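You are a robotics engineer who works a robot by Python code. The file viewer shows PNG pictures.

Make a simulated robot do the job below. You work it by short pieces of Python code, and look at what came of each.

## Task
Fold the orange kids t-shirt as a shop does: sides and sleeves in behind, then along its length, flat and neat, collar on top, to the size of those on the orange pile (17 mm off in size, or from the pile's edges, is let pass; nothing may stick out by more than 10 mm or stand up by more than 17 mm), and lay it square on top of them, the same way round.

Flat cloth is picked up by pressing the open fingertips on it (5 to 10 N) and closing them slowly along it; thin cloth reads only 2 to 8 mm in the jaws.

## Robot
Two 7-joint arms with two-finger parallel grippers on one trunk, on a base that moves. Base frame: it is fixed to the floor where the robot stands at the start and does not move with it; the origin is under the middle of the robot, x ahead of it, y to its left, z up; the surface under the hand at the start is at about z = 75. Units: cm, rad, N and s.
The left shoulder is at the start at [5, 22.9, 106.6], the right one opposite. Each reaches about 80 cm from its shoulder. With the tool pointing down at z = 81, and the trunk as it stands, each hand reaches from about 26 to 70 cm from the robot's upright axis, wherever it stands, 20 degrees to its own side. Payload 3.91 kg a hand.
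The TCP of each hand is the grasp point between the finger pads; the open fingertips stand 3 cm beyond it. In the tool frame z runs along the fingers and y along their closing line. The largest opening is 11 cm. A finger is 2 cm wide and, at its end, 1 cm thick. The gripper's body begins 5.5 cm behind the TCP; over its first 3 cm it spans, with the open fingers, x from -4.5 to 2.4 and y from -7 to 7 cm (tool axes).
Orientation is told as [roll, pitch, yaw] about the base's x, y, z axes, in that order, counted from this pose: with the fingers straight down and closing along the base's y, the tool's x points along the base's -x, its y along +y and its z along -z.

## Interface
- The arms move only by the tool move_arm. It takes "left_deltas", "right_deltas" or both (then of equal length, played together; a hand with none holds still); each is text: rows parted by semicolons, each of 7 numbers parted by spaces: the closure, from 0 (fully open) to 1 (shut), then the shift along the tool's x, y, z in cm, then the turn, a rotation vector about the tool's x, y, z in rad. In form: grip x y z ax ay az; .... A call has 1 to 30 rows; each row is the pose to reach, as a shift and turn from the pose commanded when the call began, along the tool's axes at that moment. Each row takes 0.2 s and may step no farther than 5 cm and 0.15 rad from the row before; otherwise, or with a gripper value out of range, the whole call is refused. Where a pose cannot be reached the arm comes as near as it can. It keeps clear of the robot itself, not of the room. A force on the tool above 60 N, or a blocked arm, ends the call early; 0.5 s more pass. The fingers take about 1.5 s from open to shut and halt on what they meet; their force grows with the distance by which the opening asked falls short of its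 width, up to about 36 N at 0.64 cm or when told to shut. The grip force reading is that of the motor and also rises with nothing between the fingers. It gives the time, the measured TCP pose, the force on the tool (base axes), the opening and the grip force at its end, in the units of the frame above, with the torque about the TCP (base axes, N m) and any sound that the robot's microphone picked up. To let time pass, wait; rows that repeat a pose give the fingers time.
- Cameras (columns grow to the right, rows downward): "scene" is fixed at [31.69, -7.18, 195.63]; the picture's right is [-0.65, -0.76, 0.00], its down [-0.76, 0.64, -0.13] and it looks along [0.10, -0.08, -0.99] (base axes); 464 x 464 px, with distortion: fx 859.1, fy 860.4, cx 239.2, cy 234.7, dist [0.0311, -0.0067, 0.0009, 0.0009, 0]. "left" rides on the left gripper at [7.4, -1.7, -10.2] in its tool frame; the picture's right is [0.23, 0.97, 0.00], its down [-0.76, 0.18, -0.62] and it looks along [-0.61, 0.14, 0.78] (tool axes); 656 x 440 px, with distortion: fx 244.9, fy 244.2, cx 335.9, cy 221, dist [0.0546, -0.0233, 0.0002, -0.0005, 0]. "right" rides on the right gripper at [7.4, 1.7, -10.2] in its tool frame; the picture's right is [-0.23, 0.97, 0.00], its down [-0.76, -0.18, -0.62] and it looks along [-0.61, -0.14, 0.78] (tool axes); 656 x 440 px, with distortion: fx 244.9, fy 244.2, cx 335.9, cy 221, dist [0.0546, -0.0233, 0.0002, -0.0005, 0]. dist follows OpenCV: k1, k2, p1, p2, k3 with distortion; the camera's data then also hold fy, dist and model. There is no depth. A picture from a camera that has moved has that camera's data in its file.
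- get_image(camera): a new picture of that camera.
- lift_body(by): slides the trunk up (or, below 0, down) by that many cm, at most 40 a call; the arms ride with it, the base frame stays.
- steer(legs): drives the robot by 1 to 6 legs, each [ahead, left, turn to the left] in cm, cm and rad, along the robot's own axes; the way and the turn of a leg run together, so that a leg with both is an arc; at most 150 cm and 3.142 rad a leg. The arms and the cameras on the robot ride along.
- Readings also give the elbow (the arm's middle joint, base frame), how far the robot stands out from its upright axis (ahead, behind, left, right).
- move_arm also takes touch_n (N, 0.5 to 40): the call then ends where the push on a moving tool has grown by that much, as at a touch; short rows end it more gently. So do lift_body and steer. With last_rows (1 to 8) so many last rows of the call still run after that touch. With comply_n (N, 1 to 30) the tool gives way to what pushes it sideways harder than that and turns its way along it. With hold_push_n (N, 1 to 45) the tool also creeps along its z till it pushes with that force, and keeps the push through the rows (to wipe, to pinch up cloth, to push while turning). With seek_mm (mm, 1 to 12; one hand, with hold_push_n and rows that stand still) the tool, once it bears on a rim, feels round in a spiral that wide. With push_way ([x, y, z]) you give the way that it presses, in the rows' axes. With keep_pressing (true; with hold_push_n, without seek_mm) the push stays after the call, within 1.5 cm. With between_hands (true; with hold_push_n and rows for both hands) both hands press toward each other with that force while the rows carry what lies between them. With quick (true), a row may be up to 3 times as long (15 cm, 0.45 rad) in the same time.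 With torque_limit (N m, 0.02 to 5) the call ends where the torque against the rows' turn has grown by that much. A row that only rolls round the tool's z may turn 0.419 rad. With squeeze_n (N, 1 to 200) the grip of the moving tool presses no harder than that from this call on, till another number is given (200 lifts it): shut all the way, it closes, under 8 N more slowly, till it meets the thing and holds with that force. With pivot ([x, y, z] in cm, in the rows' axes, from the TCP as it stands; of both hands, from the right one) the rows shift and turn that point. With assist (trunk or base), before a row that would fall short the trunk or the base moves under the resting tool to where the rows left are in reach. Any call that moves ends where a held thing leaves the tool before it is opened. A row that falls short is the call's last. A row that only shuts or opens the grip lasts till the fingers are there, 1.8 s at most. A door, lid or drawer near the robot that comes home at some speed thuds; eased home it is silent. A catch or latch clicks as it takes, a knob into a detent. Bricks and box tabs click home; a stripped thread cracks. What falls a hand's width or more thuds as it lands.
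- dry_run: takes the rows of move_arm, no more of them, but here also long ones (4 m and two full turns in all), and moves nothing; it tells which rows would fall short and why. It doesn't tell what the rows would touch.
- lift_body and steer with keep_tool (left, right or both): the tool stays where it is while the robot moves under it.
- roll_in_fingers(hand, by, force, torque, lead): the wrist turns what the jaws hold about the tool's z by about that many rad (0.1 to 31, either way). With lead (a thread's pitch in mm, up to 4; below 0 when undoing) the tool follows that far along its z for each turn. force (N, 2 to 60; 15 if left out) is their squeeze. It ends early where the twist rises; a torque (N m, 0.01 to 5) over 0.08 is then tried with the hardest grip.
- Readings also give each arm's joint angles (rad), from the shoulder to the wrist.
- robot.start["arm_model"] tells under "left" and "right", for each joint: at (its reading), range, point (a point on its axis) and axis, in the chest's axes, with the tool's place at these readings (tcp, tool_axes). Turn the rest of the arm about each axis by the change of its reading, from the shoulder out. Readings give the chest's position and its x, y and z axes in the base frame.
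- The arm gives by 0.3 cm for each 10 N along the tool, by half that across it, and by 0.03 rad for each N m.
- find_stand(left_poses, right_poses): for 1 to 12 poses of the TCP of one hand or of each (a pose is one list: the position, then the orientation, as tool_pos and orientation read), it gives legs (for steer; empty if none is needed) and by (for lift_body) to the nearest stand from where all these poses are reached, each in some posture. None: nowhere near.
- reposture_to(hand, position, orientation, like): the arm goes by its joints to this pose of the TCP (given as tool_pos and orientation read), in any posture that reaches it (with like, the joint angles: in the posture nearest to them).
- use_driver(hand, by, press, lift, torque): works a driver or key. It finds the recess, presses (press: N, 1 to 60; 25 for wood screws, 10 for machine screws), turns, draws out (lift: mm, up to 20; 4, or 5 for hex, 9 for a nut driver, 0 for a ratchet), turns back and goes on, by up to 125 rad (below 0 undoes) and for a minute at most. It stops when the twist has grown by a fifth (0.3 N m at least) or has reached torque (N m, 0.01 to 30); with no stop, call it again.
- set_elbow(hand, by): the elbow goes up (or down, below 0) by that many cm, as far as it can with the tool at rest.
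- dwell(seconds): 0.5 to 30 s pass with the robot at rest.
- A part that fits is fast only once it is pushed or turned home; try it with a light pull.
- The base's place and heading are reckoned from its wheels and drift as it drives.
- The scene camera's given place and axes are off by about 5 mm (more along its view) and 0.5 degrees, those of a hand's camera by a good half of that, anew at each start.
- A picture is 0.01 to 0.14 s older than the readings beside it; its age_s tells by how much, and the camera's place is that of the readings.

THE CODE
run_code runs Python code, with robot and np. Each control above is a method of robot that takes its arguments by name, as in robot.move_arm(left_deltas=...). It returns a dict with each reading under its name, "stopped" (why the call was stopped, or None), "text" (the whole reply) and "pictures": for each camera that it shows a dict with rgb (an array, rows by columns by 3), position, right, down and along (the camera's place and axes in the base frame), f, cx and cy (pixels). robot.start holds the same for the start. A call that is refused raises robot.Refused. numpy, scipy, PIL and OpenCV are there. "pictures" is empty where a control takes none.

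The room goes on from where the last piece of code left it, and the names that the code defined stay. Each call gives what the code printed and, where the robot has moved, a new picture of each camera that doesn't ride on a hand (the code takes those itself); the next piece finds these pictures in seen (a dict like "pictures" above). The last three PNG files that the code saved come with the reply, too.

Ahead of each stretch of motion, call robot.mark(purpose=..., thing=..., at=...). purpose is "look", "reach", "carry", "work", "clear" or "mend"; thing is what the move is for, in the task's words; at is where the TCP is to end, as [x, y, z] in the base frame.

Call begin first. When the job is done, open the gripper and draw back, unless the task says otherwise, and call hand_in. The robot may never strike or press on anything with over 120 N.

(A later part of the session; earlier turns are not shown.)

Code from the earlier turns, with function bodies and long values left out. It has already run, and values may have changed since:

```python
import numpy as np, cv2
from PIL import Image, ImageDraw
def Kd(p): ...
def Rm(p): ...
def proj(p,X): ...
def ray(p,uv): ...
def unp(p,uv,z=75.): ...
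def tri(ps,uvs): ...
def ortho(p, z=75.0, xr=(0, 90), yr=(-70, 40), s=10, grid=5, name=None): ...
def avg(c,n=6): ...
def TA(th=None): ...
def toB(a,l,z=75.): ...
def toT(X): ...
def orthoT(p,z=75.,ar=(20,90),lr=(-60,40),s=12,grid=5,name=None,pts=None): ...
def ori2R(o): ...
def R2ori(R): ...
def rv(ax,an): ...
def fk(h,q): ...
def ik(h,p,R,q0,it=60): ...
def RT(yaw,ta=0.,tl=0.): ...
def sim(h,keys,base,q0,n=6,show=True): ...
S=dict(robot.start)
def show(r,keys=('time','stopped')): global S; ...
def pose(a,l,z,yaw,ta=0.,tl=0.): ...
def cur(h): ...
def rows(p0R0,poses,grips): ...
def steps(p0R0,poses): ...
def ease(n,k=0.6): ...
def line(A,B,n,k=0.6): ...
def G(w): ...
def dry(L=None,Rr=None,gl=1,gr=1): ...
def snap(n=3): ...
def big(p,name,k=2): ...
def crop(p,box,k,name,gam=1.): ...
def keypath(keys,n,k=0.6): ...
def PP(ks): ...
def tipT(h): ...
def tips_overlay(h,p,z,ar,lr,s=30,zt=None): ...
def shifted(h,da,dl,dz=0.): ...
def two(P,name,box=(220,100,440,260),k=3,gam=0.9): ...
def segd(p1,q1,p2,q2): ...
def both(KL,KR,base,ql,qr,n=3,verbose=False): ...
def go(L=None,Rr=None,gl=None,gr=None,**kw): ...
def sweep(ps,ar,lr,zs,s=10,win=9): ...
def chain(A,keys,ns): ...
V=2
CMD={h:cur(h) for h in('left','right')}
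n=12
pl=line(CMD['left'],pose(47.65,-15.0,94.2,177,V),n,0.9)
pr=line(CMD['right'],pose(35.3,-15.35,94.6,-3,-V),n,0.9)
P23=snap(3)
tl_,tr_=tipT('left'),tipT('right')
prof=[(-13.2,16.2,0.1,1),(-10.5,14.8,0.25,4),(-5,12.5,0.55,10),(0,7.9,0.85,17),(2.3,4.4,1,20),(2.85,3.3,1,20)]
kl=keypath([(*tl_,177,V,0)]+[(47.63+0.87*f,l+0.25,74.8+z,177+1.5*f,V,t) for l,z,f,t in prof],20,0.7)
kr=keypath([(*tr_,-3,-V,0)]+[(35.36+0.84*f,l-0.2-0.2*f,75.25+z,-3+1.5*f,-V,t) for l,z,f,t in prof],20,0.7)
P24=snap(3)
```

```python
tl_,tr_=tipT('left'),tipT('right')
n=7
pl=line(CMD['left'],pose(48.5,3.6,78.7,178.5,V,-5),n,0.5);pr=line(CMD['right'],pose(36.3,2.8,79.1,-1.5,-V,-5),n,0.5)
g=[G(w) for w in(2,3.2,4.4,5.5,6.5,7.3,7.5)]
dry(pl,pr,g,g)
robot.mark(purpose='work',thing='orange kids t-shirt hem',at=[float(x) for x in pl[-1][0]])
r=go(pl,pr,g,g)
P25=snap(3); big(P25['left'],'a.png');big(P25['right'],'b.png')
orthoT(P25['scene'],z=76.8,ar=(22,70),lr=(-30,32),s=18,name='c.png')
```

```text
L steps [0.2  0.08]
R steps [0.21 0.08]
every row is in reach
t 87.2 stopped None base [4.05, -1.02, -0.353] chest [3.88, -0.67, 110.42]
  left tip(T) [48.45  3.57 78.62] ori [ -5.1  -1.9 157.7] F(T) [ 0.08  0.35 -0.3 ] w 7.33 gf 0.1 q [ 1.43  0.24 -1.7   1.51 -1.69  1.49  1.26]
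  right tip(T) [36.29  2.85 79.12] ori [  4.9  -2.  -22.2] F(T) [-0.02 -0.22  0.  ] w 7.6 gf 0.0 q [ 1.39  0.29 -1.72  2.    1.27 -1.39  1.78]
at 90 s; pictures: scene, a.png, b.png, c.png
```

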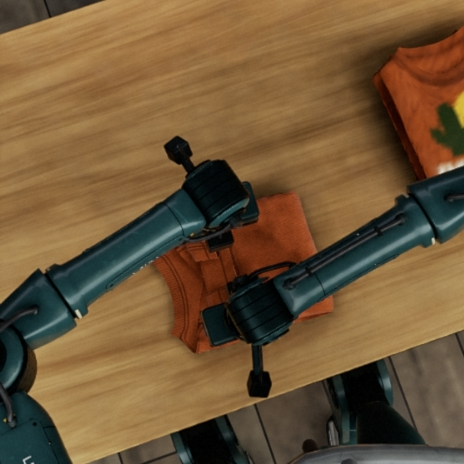

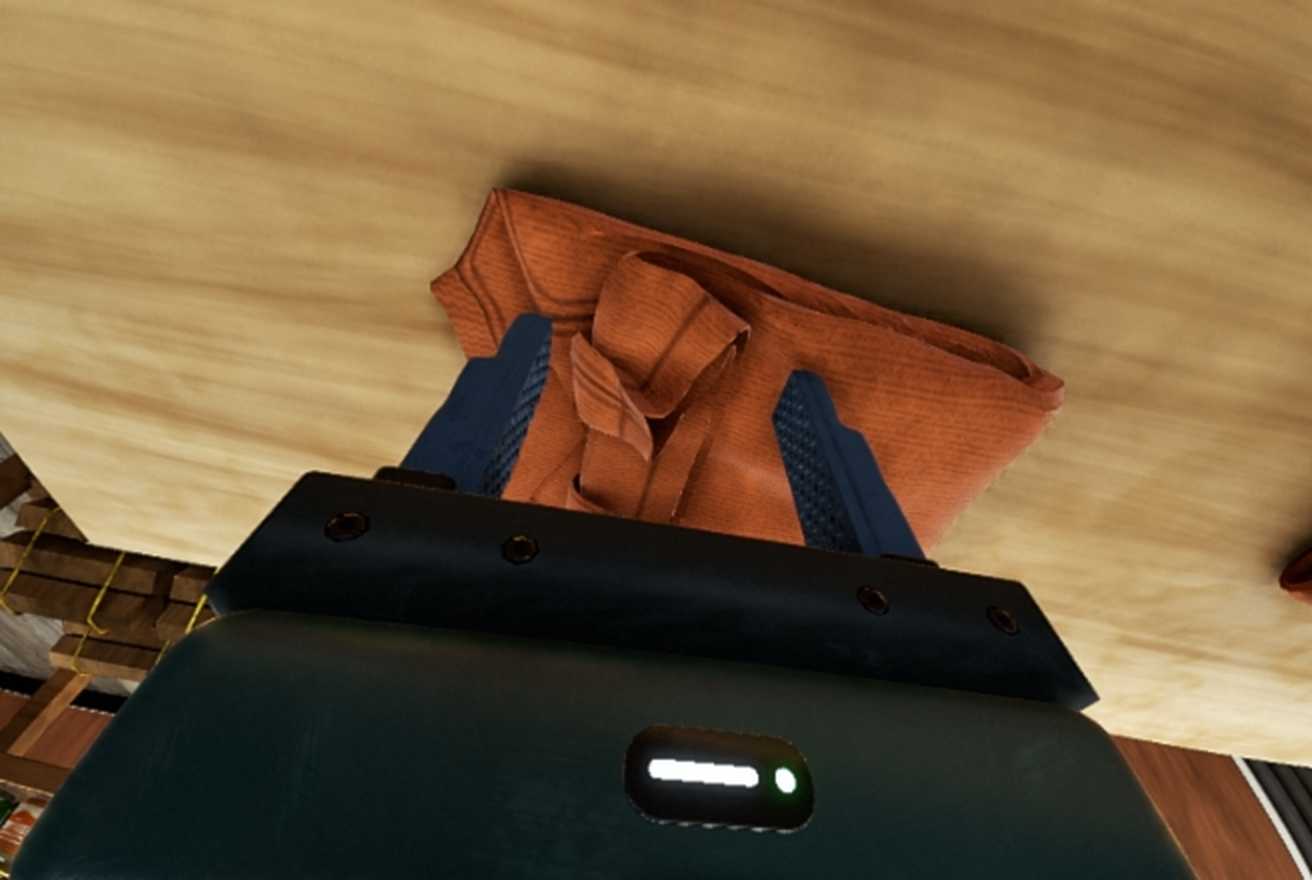

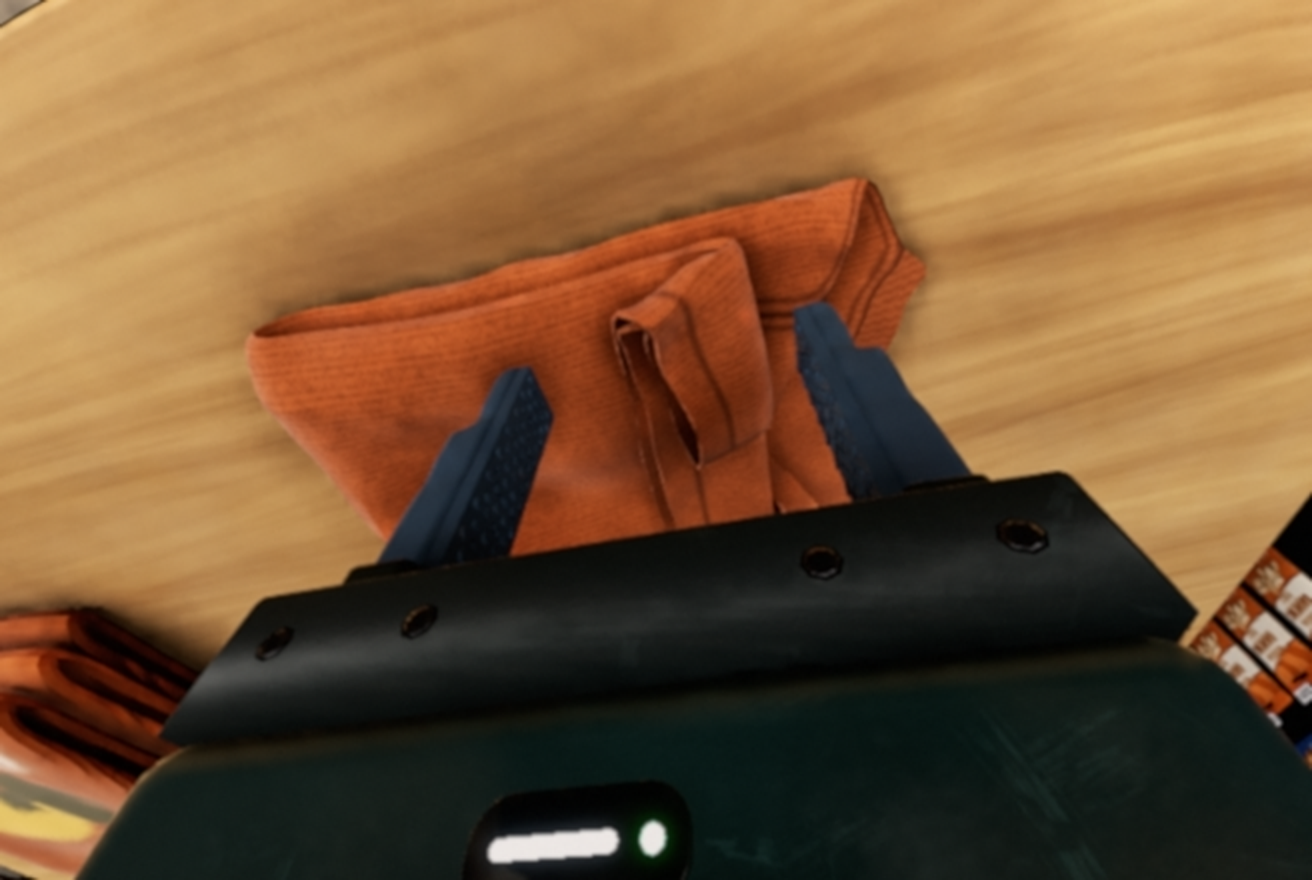

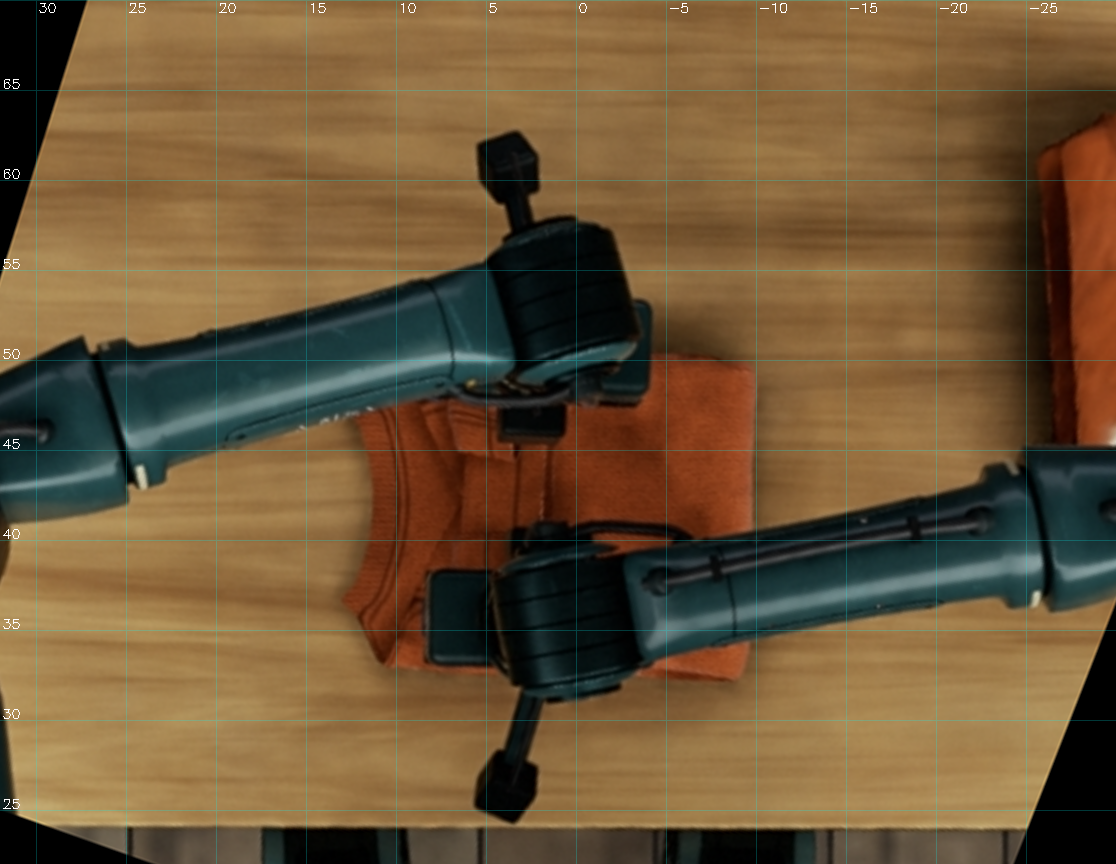

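```python
pL=avg('left',6); pR=avg('right',6)
def sweep2(ps,ar,lr,zs,s=16,win=10,hp=5):
    cs=[]
    for z in zs:
        ims=[cv2.GaussianBlur(orthoT(p,z=z,ar=ar,lr=lr,s=s,grid=0)[...,0].astype(np.float32),(0,0),0.7) for p in ps]
        h=[i-cv2.GaussianBlur(i,(0,0),hp) for i in ims]
        f=lambda x: cv2.GaussianBlur(x,(0,0),win)
        cs.append(f(h[0]*h[1])/np.sqrt(f(h[0]**2)*f(h[1]**2)+1e-6))
    cs=np.array(cs); return np.array(zs)[cs.argmax(0)],cs.max(0)
def table(Z,C,ar,lr,s,As,Ls,z0,th=0.4):
    print('    ',' '.join('%4d'%l for l in Ls))
    for a in As:
        print('%4d'%a,' '.join(('%4.1f'%(Z[int((ar[1]-a)*s),int((lr[1]-l)*s)]-z0) if C[int((ar[1]-a)*s),int((lr[1]-l)*s)]>th else '  . ') for l in Ls))
zs=np.arange(74,79.5,0.1)
Z,C=sweep2([P24['left'],pL],(40,58),(-12,16),zs); table(Z,C,(40,58),(-12,16),16,range(56,42,-1),range(14,-11,-1),74.8)
Z,C=sweep2([P24['right'],pR],(26,44),(-12,16),zs,hp=9,win=14); table(Z,C,(26,44),(-12,16),16,range(41,27,-1),range(14,-11,-1),75.25)
crop(pL,(270,110,430,270),6,'a.png',0.85);crop(pR,(250,100,410,270),6,'b.png',0.85)
```

```text
14   13   12   11   10    9    8    7    6    5    4    3    2    1    0   -1   -2   -3   -4   -5   -6   -7   -8   -9  -10
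  56  4.1  4.5  4.6  4.6  4.6  4.6  4.6  4.6  4.6  4.5  4.4  4.3  4.2  4.0  3.9  3.8  3.7  3.6  1.2 -0.2 -0.4 -0.8 -0.3 -0.5 -0.5
  55  4.0  4.5  4.6  4.6  4.6  4.6  4.6  4.6  4.6  4.5  4.4  4.3  4.2  4.0  2.5  2.0  2.9  2.0  1.2 -0.2 -0.4  1.7  2.4  0.6 -0.2
  54  3.6  4.5  4.6  4.6  4.6  4.3  3.8  4.1  4.4  3.9  4.6  4.6  4.6  4.6  1.9  1.5  0.8  2.2  1.4  1.0 -0.1  1.7  0.9 -0.0  0.9
  53  2.9  4.0  4.6   .   0.7  0.8  1.2  1.6  2.1  1.9  2.5  2.7  2.7  2.6  1.8  1.5  0.2  1.5  1.1  1.1 -0.2  1.0  0.7  0.3  0.5
  52  1.2  1.0  0.4  0.3  0.4  0.5  0.8  1.0  1.0  0.8  0.8  1.4  1.2  1.0  1.0  1.0  0.9  1.1  1.1  1.4  1.0  0.4 -0.1 -0.3 -0.0
  51  0.4  0.4  0.3  0.3  0.3  0.3  0.3 -0.1 -0.4 -0.2 -0.4  0.1 -0.0  0.8  0.8  0.6  0.6  0.6  0.7  0.6  0.3 -0.3 -0.8 -0.8 -0.3
  50  0.4  0.3  0.3  0.4  0.4  1.4  1.5 -0.8 -0.8 -0.8 -0.8 -0.8 -0.8 -0.8  0.6 -0.8 -0.8 -0.5  1.0  0.6 -0.1 -0.6 -0.8  1.1  0.3
  49  0.4  0.3  0.4  0.4  0.6  1.3  1.4  2.8   .    .    .    .    .    .    .  -0.8 -0.8 -0.8  1.1  0.6 -0.0 -0.8 -0.8 -0.8  0.1
  48  0.3  0.2  0.4  0.5  0.7  1.1   .    .    .    .    .    .    .    .    .    .    .    .   1.2  2.1  3.1  3.1 -0.8 -0.8   . 
  47  0.3  0.2  0.5  0.7  0.7   .    .    .    .    .    .    .    .    .    .    .    .    .    .    .    .   3.2   .    .    . 
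  46  0.4  0.6  0.7  0.7   .    .    .    .    .    .    .    .    .    .    .    .    .    .    .    .    .    .    .    .    . 
  45  0.3  0.4   .    .    .    .    .    .    .    .    .    .   3.9  3.8   .    .    .    .    .    .   1.9   .    .    .    . 
  44 -0.0   .    .    .    .    .    .   0.8   .    .    .   4.5  4.2  4.2   .    .    .    .    .    .    .    .    .    .   4.6
  43   .    .    .    .    .    .    .   0.7   .    .    .    .    .    .    .    .    .    .    .    .    .    .    .    .   4.6
       14   13   12   11   10    9    8    7    6    5    4    3    2    1    0   -1   -2   -3   -4   -5   -6   -7   -8   -9  -10
  41 -0.6 -0.6   .    .    .    .    .    .    .    .    .   0.0 -0.1   .    .    .    .    .    .    .    .    .    .    .    . 
  40 -1.0 -0.9   .    .    .    .    .    .    .    .    .    .  -1.2   .    .    .    .    .    .    .    .    .    .    .    . 
  39 -0.7 -0.7 -0.6 -0.5   .    .    .    .    .    .    .    .  -0.9   .    .    .    .    .    .    .    .    .    .    .    . 
  38 -0.7 -0.6 -0.6 -0.4 -0.3 -0.2   .    .    .    .    .    .    .    .    .    .    .    .    .    .    .   2.4   .    .   3.6
  37 -0.7 -0.6 -0.5 -0.4 -0.2  0.1  0.5   .    .    .    .    .    .    .    .    .    .    .    .    .    .    .    .   3.6  3.6
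  36 -0.7 -0.6 -0.5 -0.4 -0.1  0.3  0.6   .    .    .    .    .    .    .    .    .    .    .    .    .    .    .   3.5  3.5   . 
  35 -1.1 -0.6 -0.5 -0.4  0.0  0.3 -1.2 -1.2 -1.1   .    .    .    .    .    .  -1.2 -1.2  0.3  0.1  0.1  1.2  1.2  1.2  0.9  0.4
  34 -1.2 -0.7 -0.5 -0.3  0.0  0.1 -0.8 -0.5 -0.4 -0.3 -0.4 -0.8 -1.2 -1.2 -0.9 -0.7  1.1  0.8  0.8  1.4  1.4  1.4  1.6  1.7  3.0
  33   .    .  -0.2 -0.2 -0.2 -0.4 -0.6 -0.3  0.0  0.2  0.3  0.0 -0.5 -0.5 -0.5 -0.6 -0.6  0.0  0.3  1.3  1.3  1.2  1.2  1.9  1.9
  32   .    .   4.1  4.1   .   0.7  0.7  0.5  0.3  0.4  0.5  0.5  0.2 -0.2 -0.4 -0.5 -0.4  0.0  0.2  1.2  1.2  1.1  0.9  1.9  1.9
  31   .   4.0  4.1  4.1  4.1  4.1  4.1  3.7  2.8  2.2  1.8  1.8  1.3  0.8  0.5  0.5  0.6  0.6  0.7  1.3  1.2  1.1  0.8  1.9  1.9
  30   .   4.1  4.1  4.1  4.1  4.1  4.1  4.1  4.1  4.1  4.1  4.1  3.8  3.5  3.3  2.9  2.3  1.9  1.9  1.7  1.4  1.1  0.8  2.0  1.6
  29  4.0  4.1  4.1  4.1  4.1  4.1  4.1  4.1  4.1  4.1  4.1  4.1  4.0  3.9  3.7  3.6  3.4  3.3  3.1  2.5  1.7  1.1  1.1  1.2  0.6
  28  4.1  4.1  4.1  4.1  4.1  4.1  4.1  4.1  4.1  4.1  4.1  4.1  4.0  3.8  3.7  3.5  3.4  3.4  3.3  3.3  3.1  2.4  1.4  0.6  0.4
at 90 s; pictures: a.png, b.png
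```

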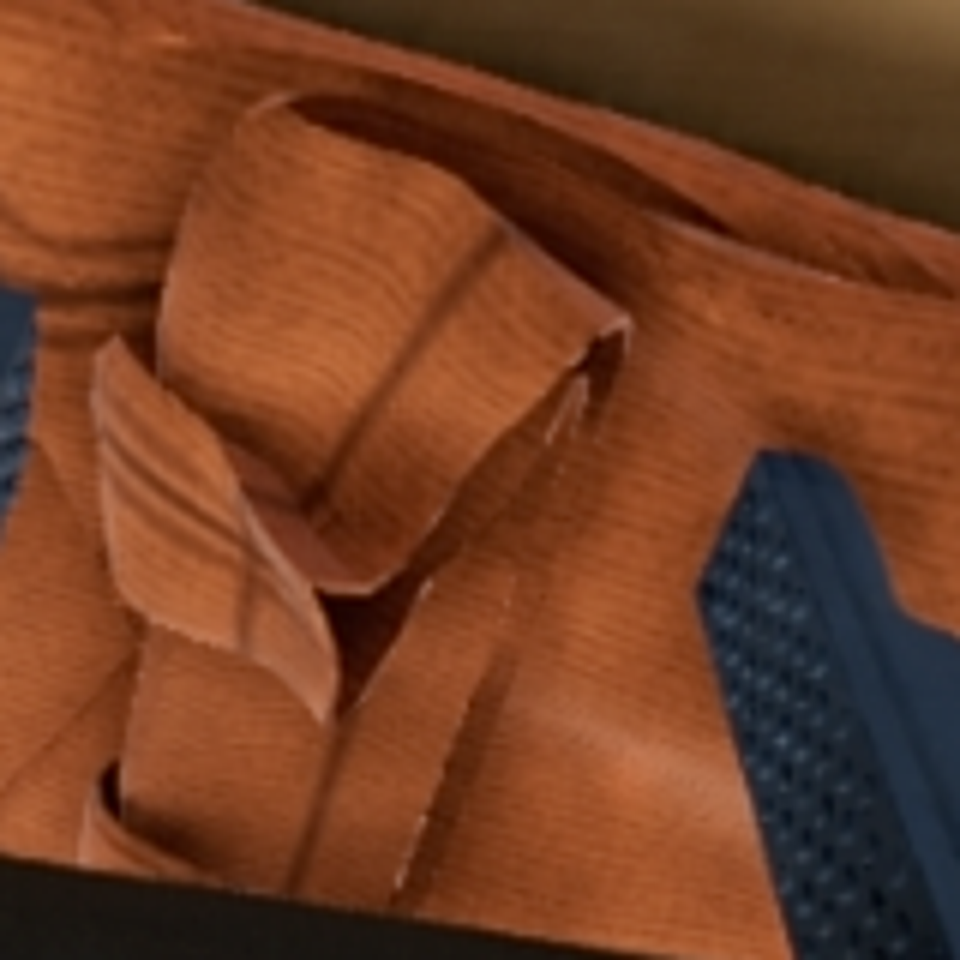

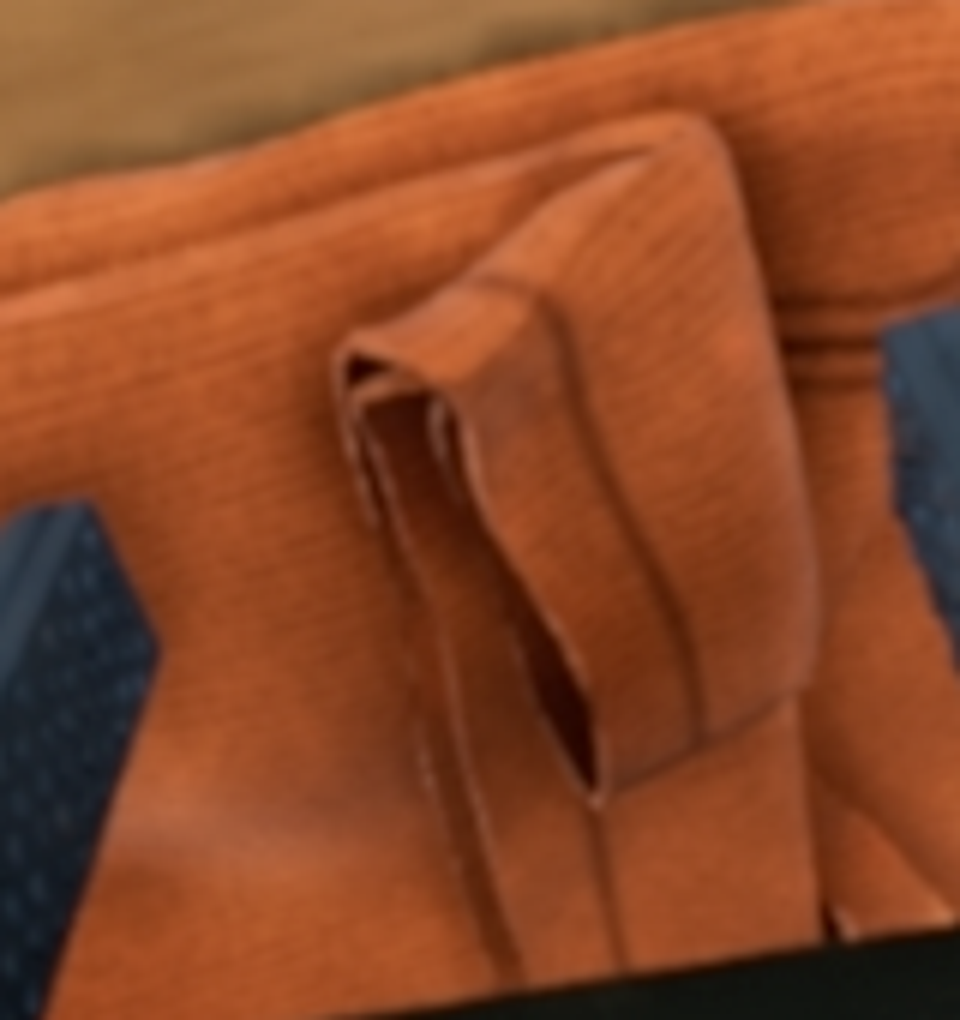

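```python
CMD={h:cur(h) for h in('left','right')}
tl_,tr_=tipT('left'),tipT('right')
kl=keypath([(*tl_,178.5,V,-5),(48.3,3.7,77.4,178.5,V,-6),(48.3,4.6,76.85,178.5,V,-6),(48.4,9.6,76.85,178.5,V,-6)],12,0.6)
kr=keypath([(*tr_,-1.5,-V,-5),(36.4,3.0,77.85,-1.5,-V,-6),(36.4,3.9,77.25,-1.5,-V,-6),(36.5,8.9,77.25,-1.5,-V,-6)],12,0.6)
dry(PP(kl),PP(kr),G(7.5),G(7.5))
robot.mark(purpose='work',thing='orange kids t-shirt hem',at=[float(x) for x in pose(48.5,15,76.85,178.5,V,-6)[0]])
r=go(PP(kl),PP(kr),G(7.5),G(7.5))
P26=snap(3); big(P26['left'],'a.png');big(P26['right'],'b.png')
orthoT(P26['scene'],z=76.3,ar=(22,70),lr=(-30,32),s=18,name='c.png')
```

```text
L steps [0.78 0.01]
R steps [0.79 0.01]
every row is in reach
t 92.2 stopped None base [4.05, -1.02, -0.353] chest [3.89, -0.66, 110.45]
  left tip(T) [48.48  9.58 76.9 ] ori [ -5.6  -2.1 157.2] F(T) [-0.42  0.27  0.1 ] w 7.33 gf 0.1 q [ 1.41  0.4  -1.74  1.61 -1.73  1.46  1.19]
  right tip(T) [36.5   8.86 77.23] ori [  5.9  -1.8 -22.8] F(T) [-0.1  -0.57  0.1 ] w 7.6 gf 0.0 q [ 1.34  0.1  -1.73  1.81  1.25 -1.36  1.79]
at 95 s; pictures: scene, a.png, b.png, c.png
```

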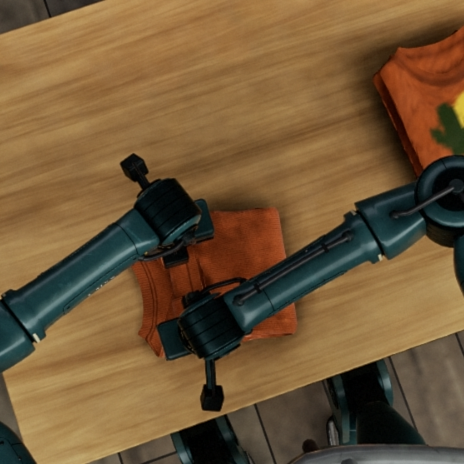

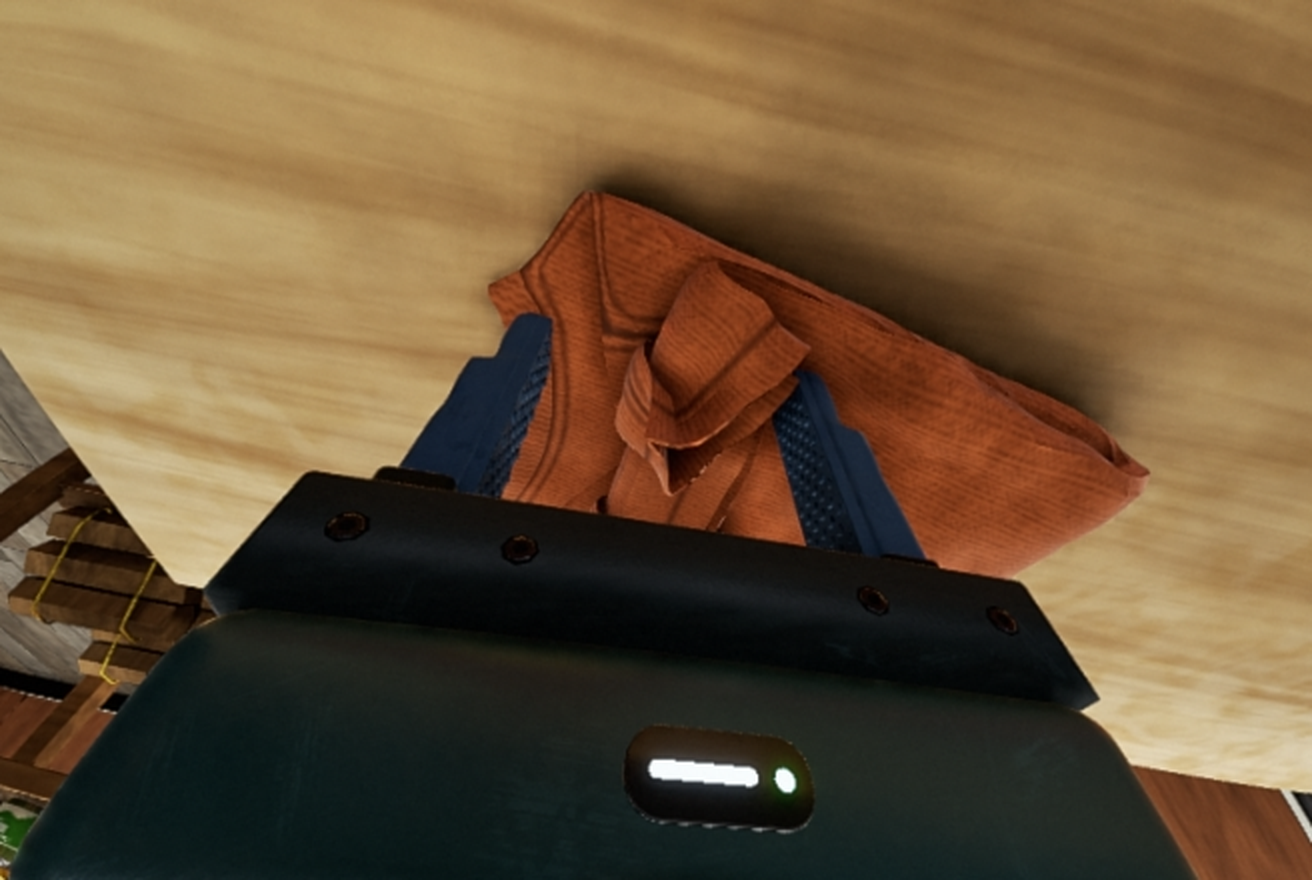

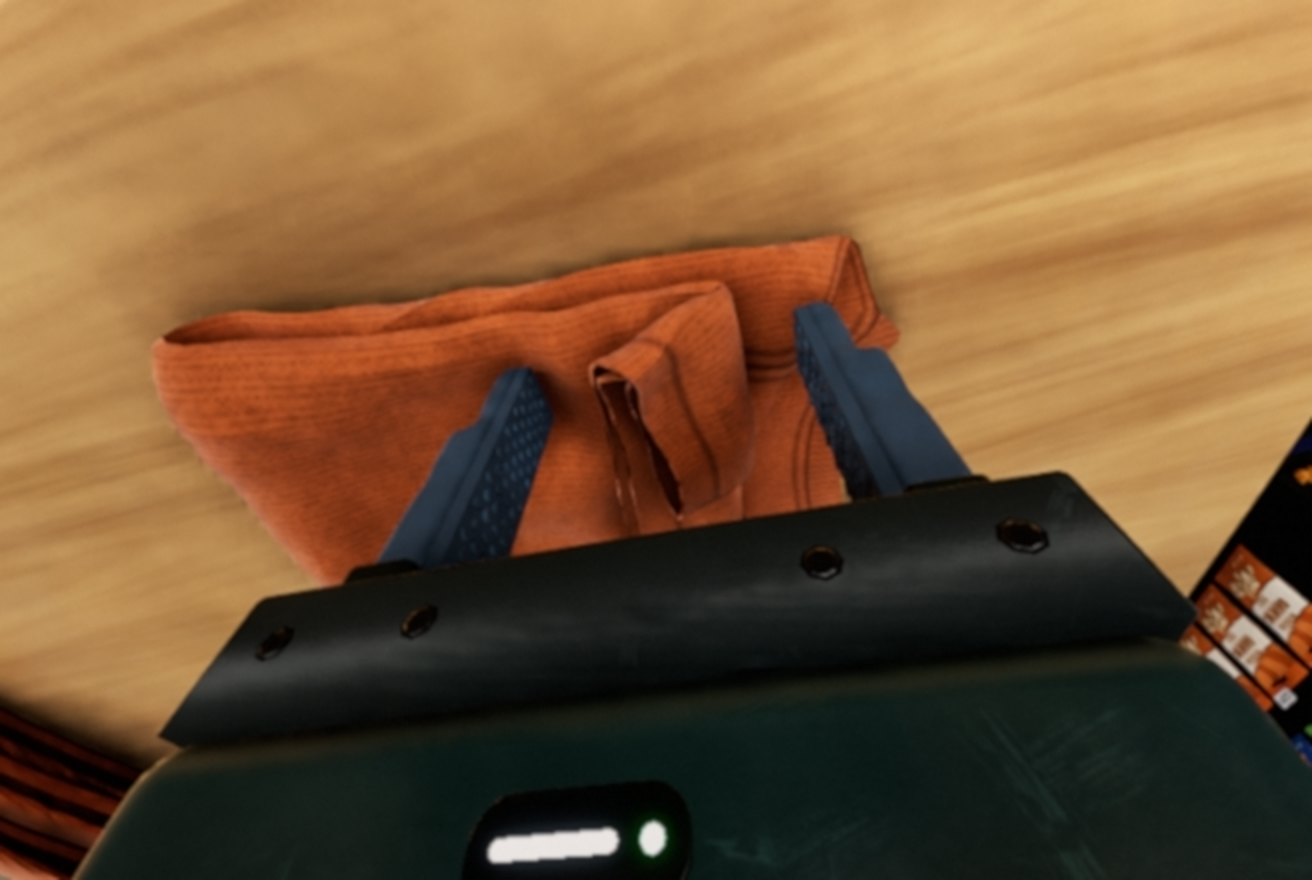

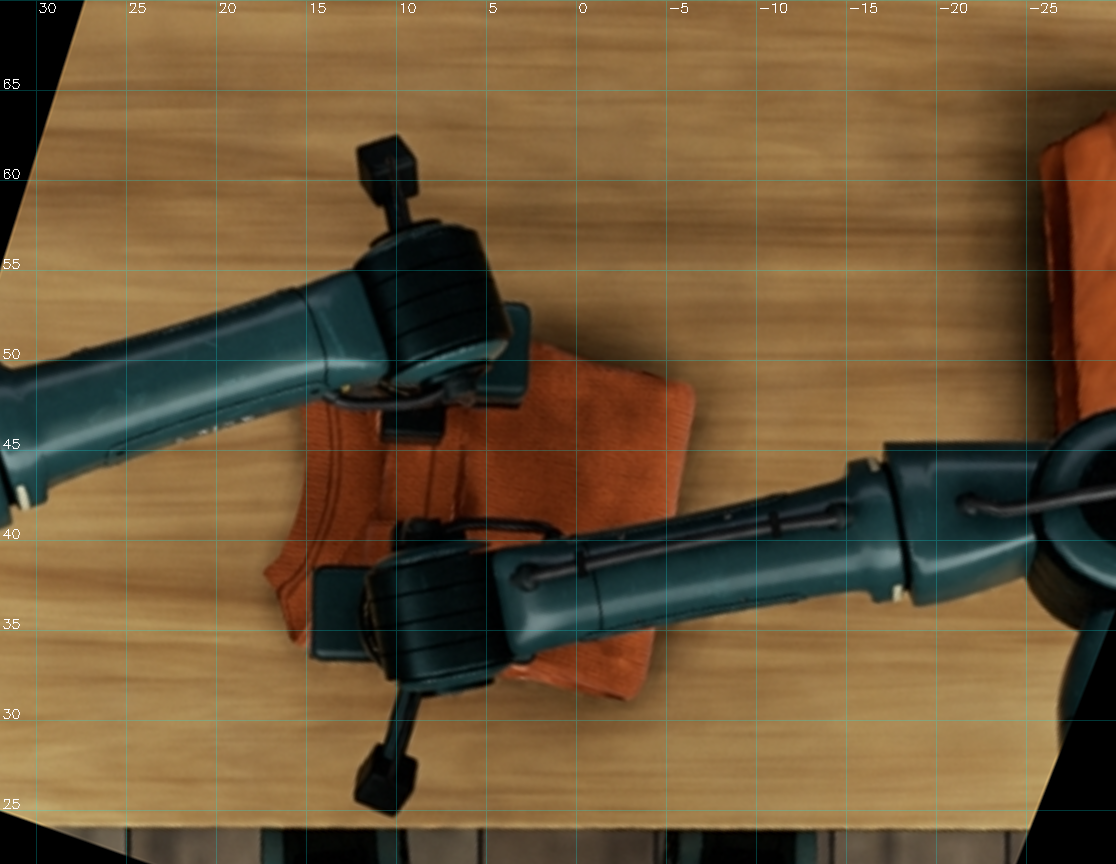

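```python
CMD={h:cur(h) for h in('left','right')}
tl_,tr_=tipT('left'),tipT('right')
robot.mark(purpose='mend',thing='orange kids t-shirt hem',at=[float(x) for x in pose(36.5,8.85,76,-1.5,-V,3)[0]])
pr=line(CMD['right'],pose(36.5,8.85,76.4,-1.8,-V,3),3); pr+= [pr[-1]]*3
r=go(None,pr,None,G(7.5),hold_push_n=6,keep_pressing=True)
print(S['right_ft_torque'])
kl=keypath([(*tl_,178.2,V,-5.6),(49.2,14,76.9,172,V,-6),(49.7,17,76.95,171,V,-6)],10,0.6)
dry(PP(kl),None,G(7.5))
robot.mark(purpose='mend',thing='orange kids t-shirt hem',at=[float(x) for x in PP(kl)[-1][0]])
r=go(PP(kl),None,G(7.5),None)
P27=snap(3); big(P27['left'],'a.png');big(P27['right'],'b.png')
orthoT(P27['scene'],z=76.3,ar=(22,70),lr=(-30,32),s=18,name='c.png')
```

```text
t 96.3 stopped None base [4.05, -1.02, -0.353] chest [3.86, -0.67, 110.45]
  left tip(T) [48.46  9.57 76.91] ori [ -5.6  -2.1 157.3] F(T) [-0.01  0.32 -0.1 ] w 7.33 gf 0.0 q [ 1.41  0.4  -1.74  1.61 -1.73  1.46  1.19]
  right tip(T) [36.48  8.91 75.92] ori [ -2.9  -2.2 -22.4] F(T) [-0.44 -0.81  4.6 ] w 7.45 gf 0.1 q [ 1.34 -0.02 -1.76  1.69  1.29 -1.47  1.78]
[-0.07, 0.01, -0.02]
L steps [1.   0.02]
every row is in reach
t 98.6 stopped None base [4.04, -1.02, -0.353] chest [3.86, -0.67, 110.45]
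  left tip(T) [49.62 17.06 76.93] ori [ -5.7  -3.  150.2] F(T) [-0.08 -0.35 -0.4 ] w 7.33 gf 0.1 q [ 1.43  0.58 -1.75  1.65 -1.73  1.44  0.93]
  right tip(T) [36.48  8.92 75.9 ] ori [ -3.   -2.2 -22.4] F(T) [-0.4 -0.9  5.3] w 7.45 gf 0.2 q [ 1.34 -0.02 -1.76  1.68  1.29 -1.47  1.78]
at 100 s; pictures: scene, a.png, b.png, c.png
```

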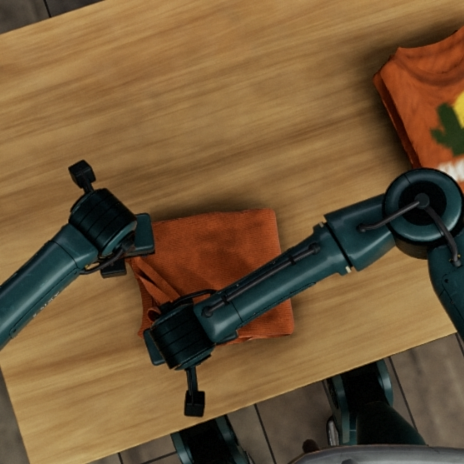

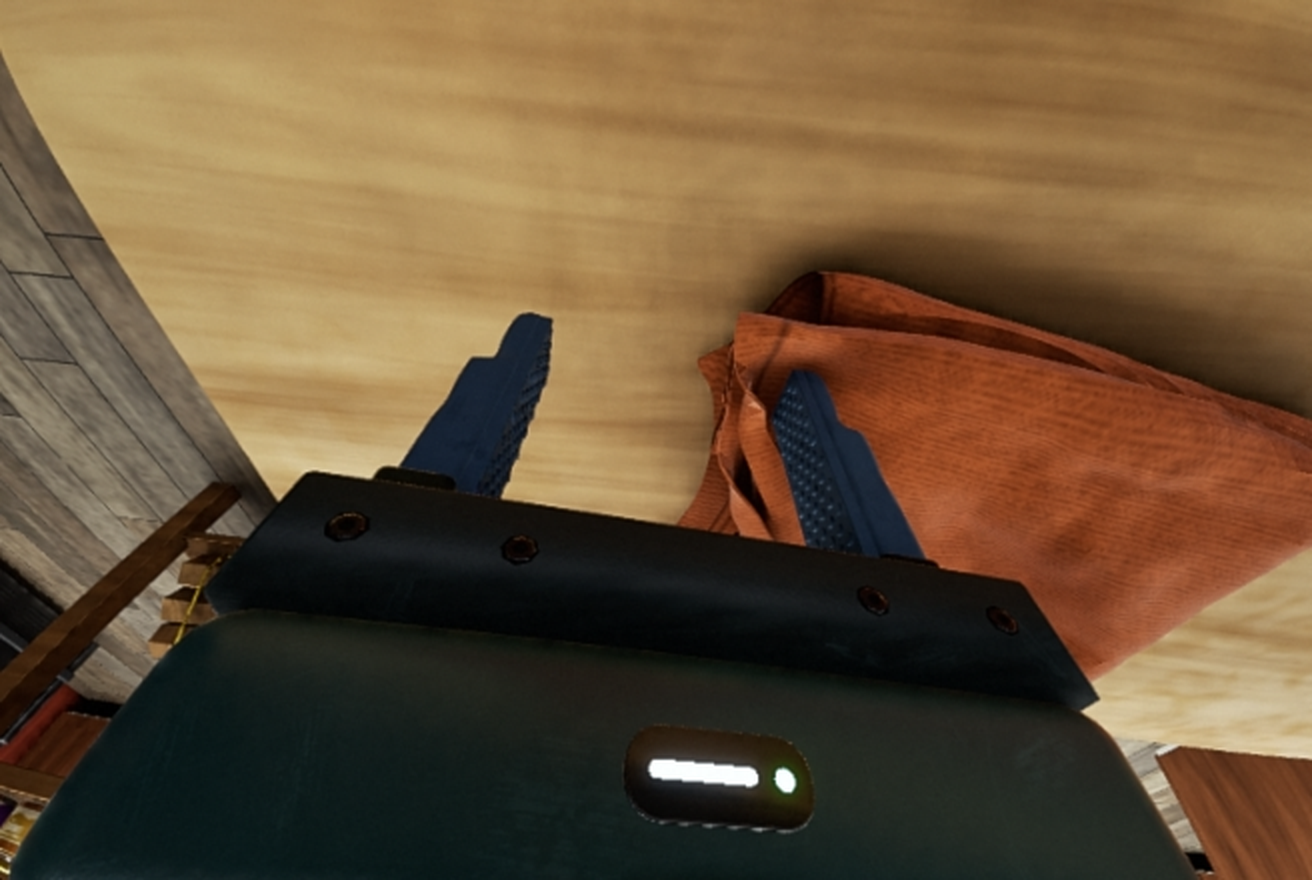

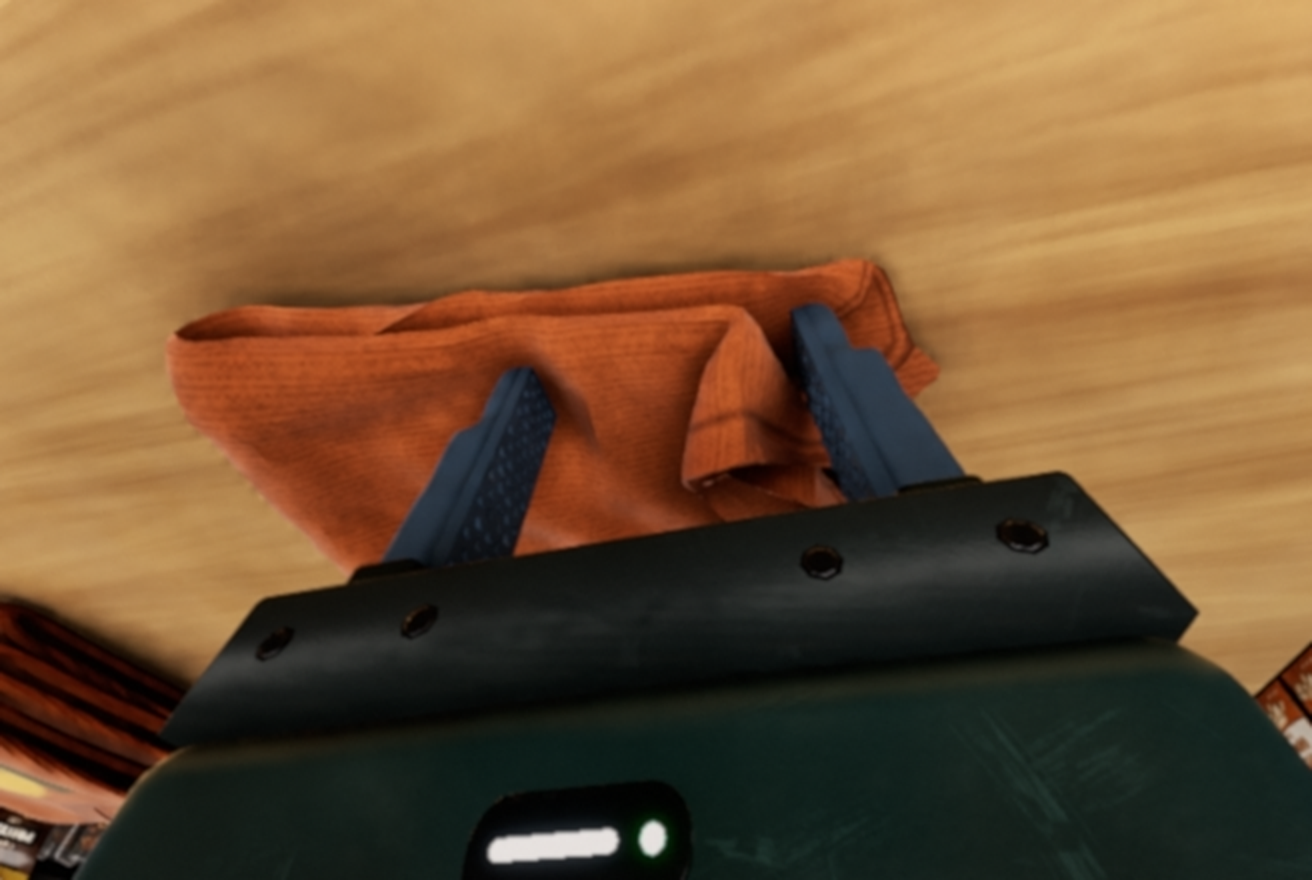

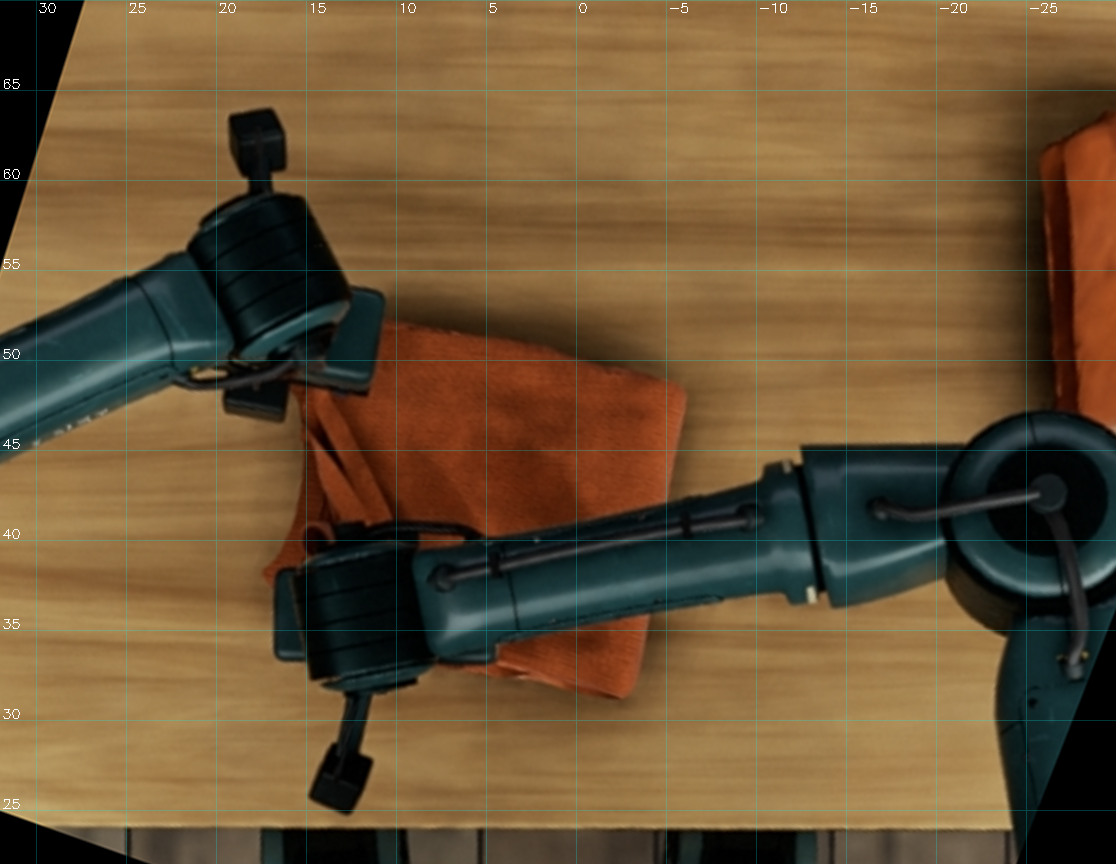

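```python
CMD={h:cur(h) for h in('left','right')}
tl_,tr_=tipT('left'),tipT('right')
robot.mark(purpose='mend',thing='orange kids t-shirt hem',at=[float(x) for x in shifted('left',0,0,-0.8)[0]])
r=go([shifted('left',0,0,-0.3),shifted('left',0,0,-0.5)]+[shifted('left',0,0,-0.5)]*3,None,G(7.5),None,hold_push_n=7,keep_pressing=True)
kr=keypath([(*tr_,-1.5,-V,3),(36.5,9.1,77.9,-3,-V,-4),(36.7,10.6,78.6,-6,-3,-9),(37.2,14,78.5,-8,-4,-13),(37.9,18.8,78.2,-9,-5,-15)],14,0.5)
dry(None,PP(kr),None,G(7.5))
```

```text
t 100.9 stopped None base [4.04, -1.02, -0.353] chest [3.82, -0.66, 110.46]
  left tip(T) [49.65 17.07 75.82] ori [ -5.1  -2.8 150.1] F(T) [-0.44  0.58  7.3 ] w 7.33 gf 0.1 q [ 1.41  0.58 -1.75  1.64 -1.75  1.41  0.92]
  right tip(T) [36.49  8.91 75.88] ori [ -2.9  -2.2 -22.4] F(T) [-0.86 -0.55  5.9 ] w 7.45 gf 0.2 q [ 1.34 -0.02 -1.77  1.68  1.29 -1.47  1.78]
R steps [1.17 0.06]
every row is in reach
at 101 s; pictures: scene
```

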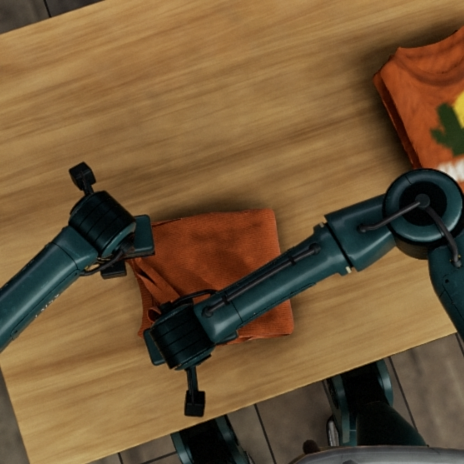

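```python
robot.mark(purpose='mend',thing='orange kids t-shirt hem',at=[float(x) for x in PP(kr)[-1][0]])
r=go(None,PP(kr),None,G(7.5))
P28=snap(3); big(P28['left'],'a.png');big(P28['right'],'b.png')
orthoT(P28['scene'],z=76.3,ar=(22,70),lr=(-30,32),s=18,name='c.png')
```

```text
t 104.2 stopped None base [4.04, -1.02, -0.353] chest [3.86, -0.66, 110.43]
  left tip(T) [49.65 17.07 75.82] ori [ -5.1  -2.8 150.2] F(T) [-0.09  0.5   6.7 ] w 7.33 gf 0.1 q [ 1.41  0.59 -1.75  1.64 -1.75  1.41  0.92]
  right tip(T) [37.94 18.8  77.93] ori [ 15.6  -2.6 -30. ] F(T) [-0.19 -0.07  0.  ] w 7.45 gf 0.1 q [ 1.28 -0.1  -1.67  1.58  1.16 -1.26  1.89]
at 104 s; pictures: scene, a.png, b.png, c.png
```

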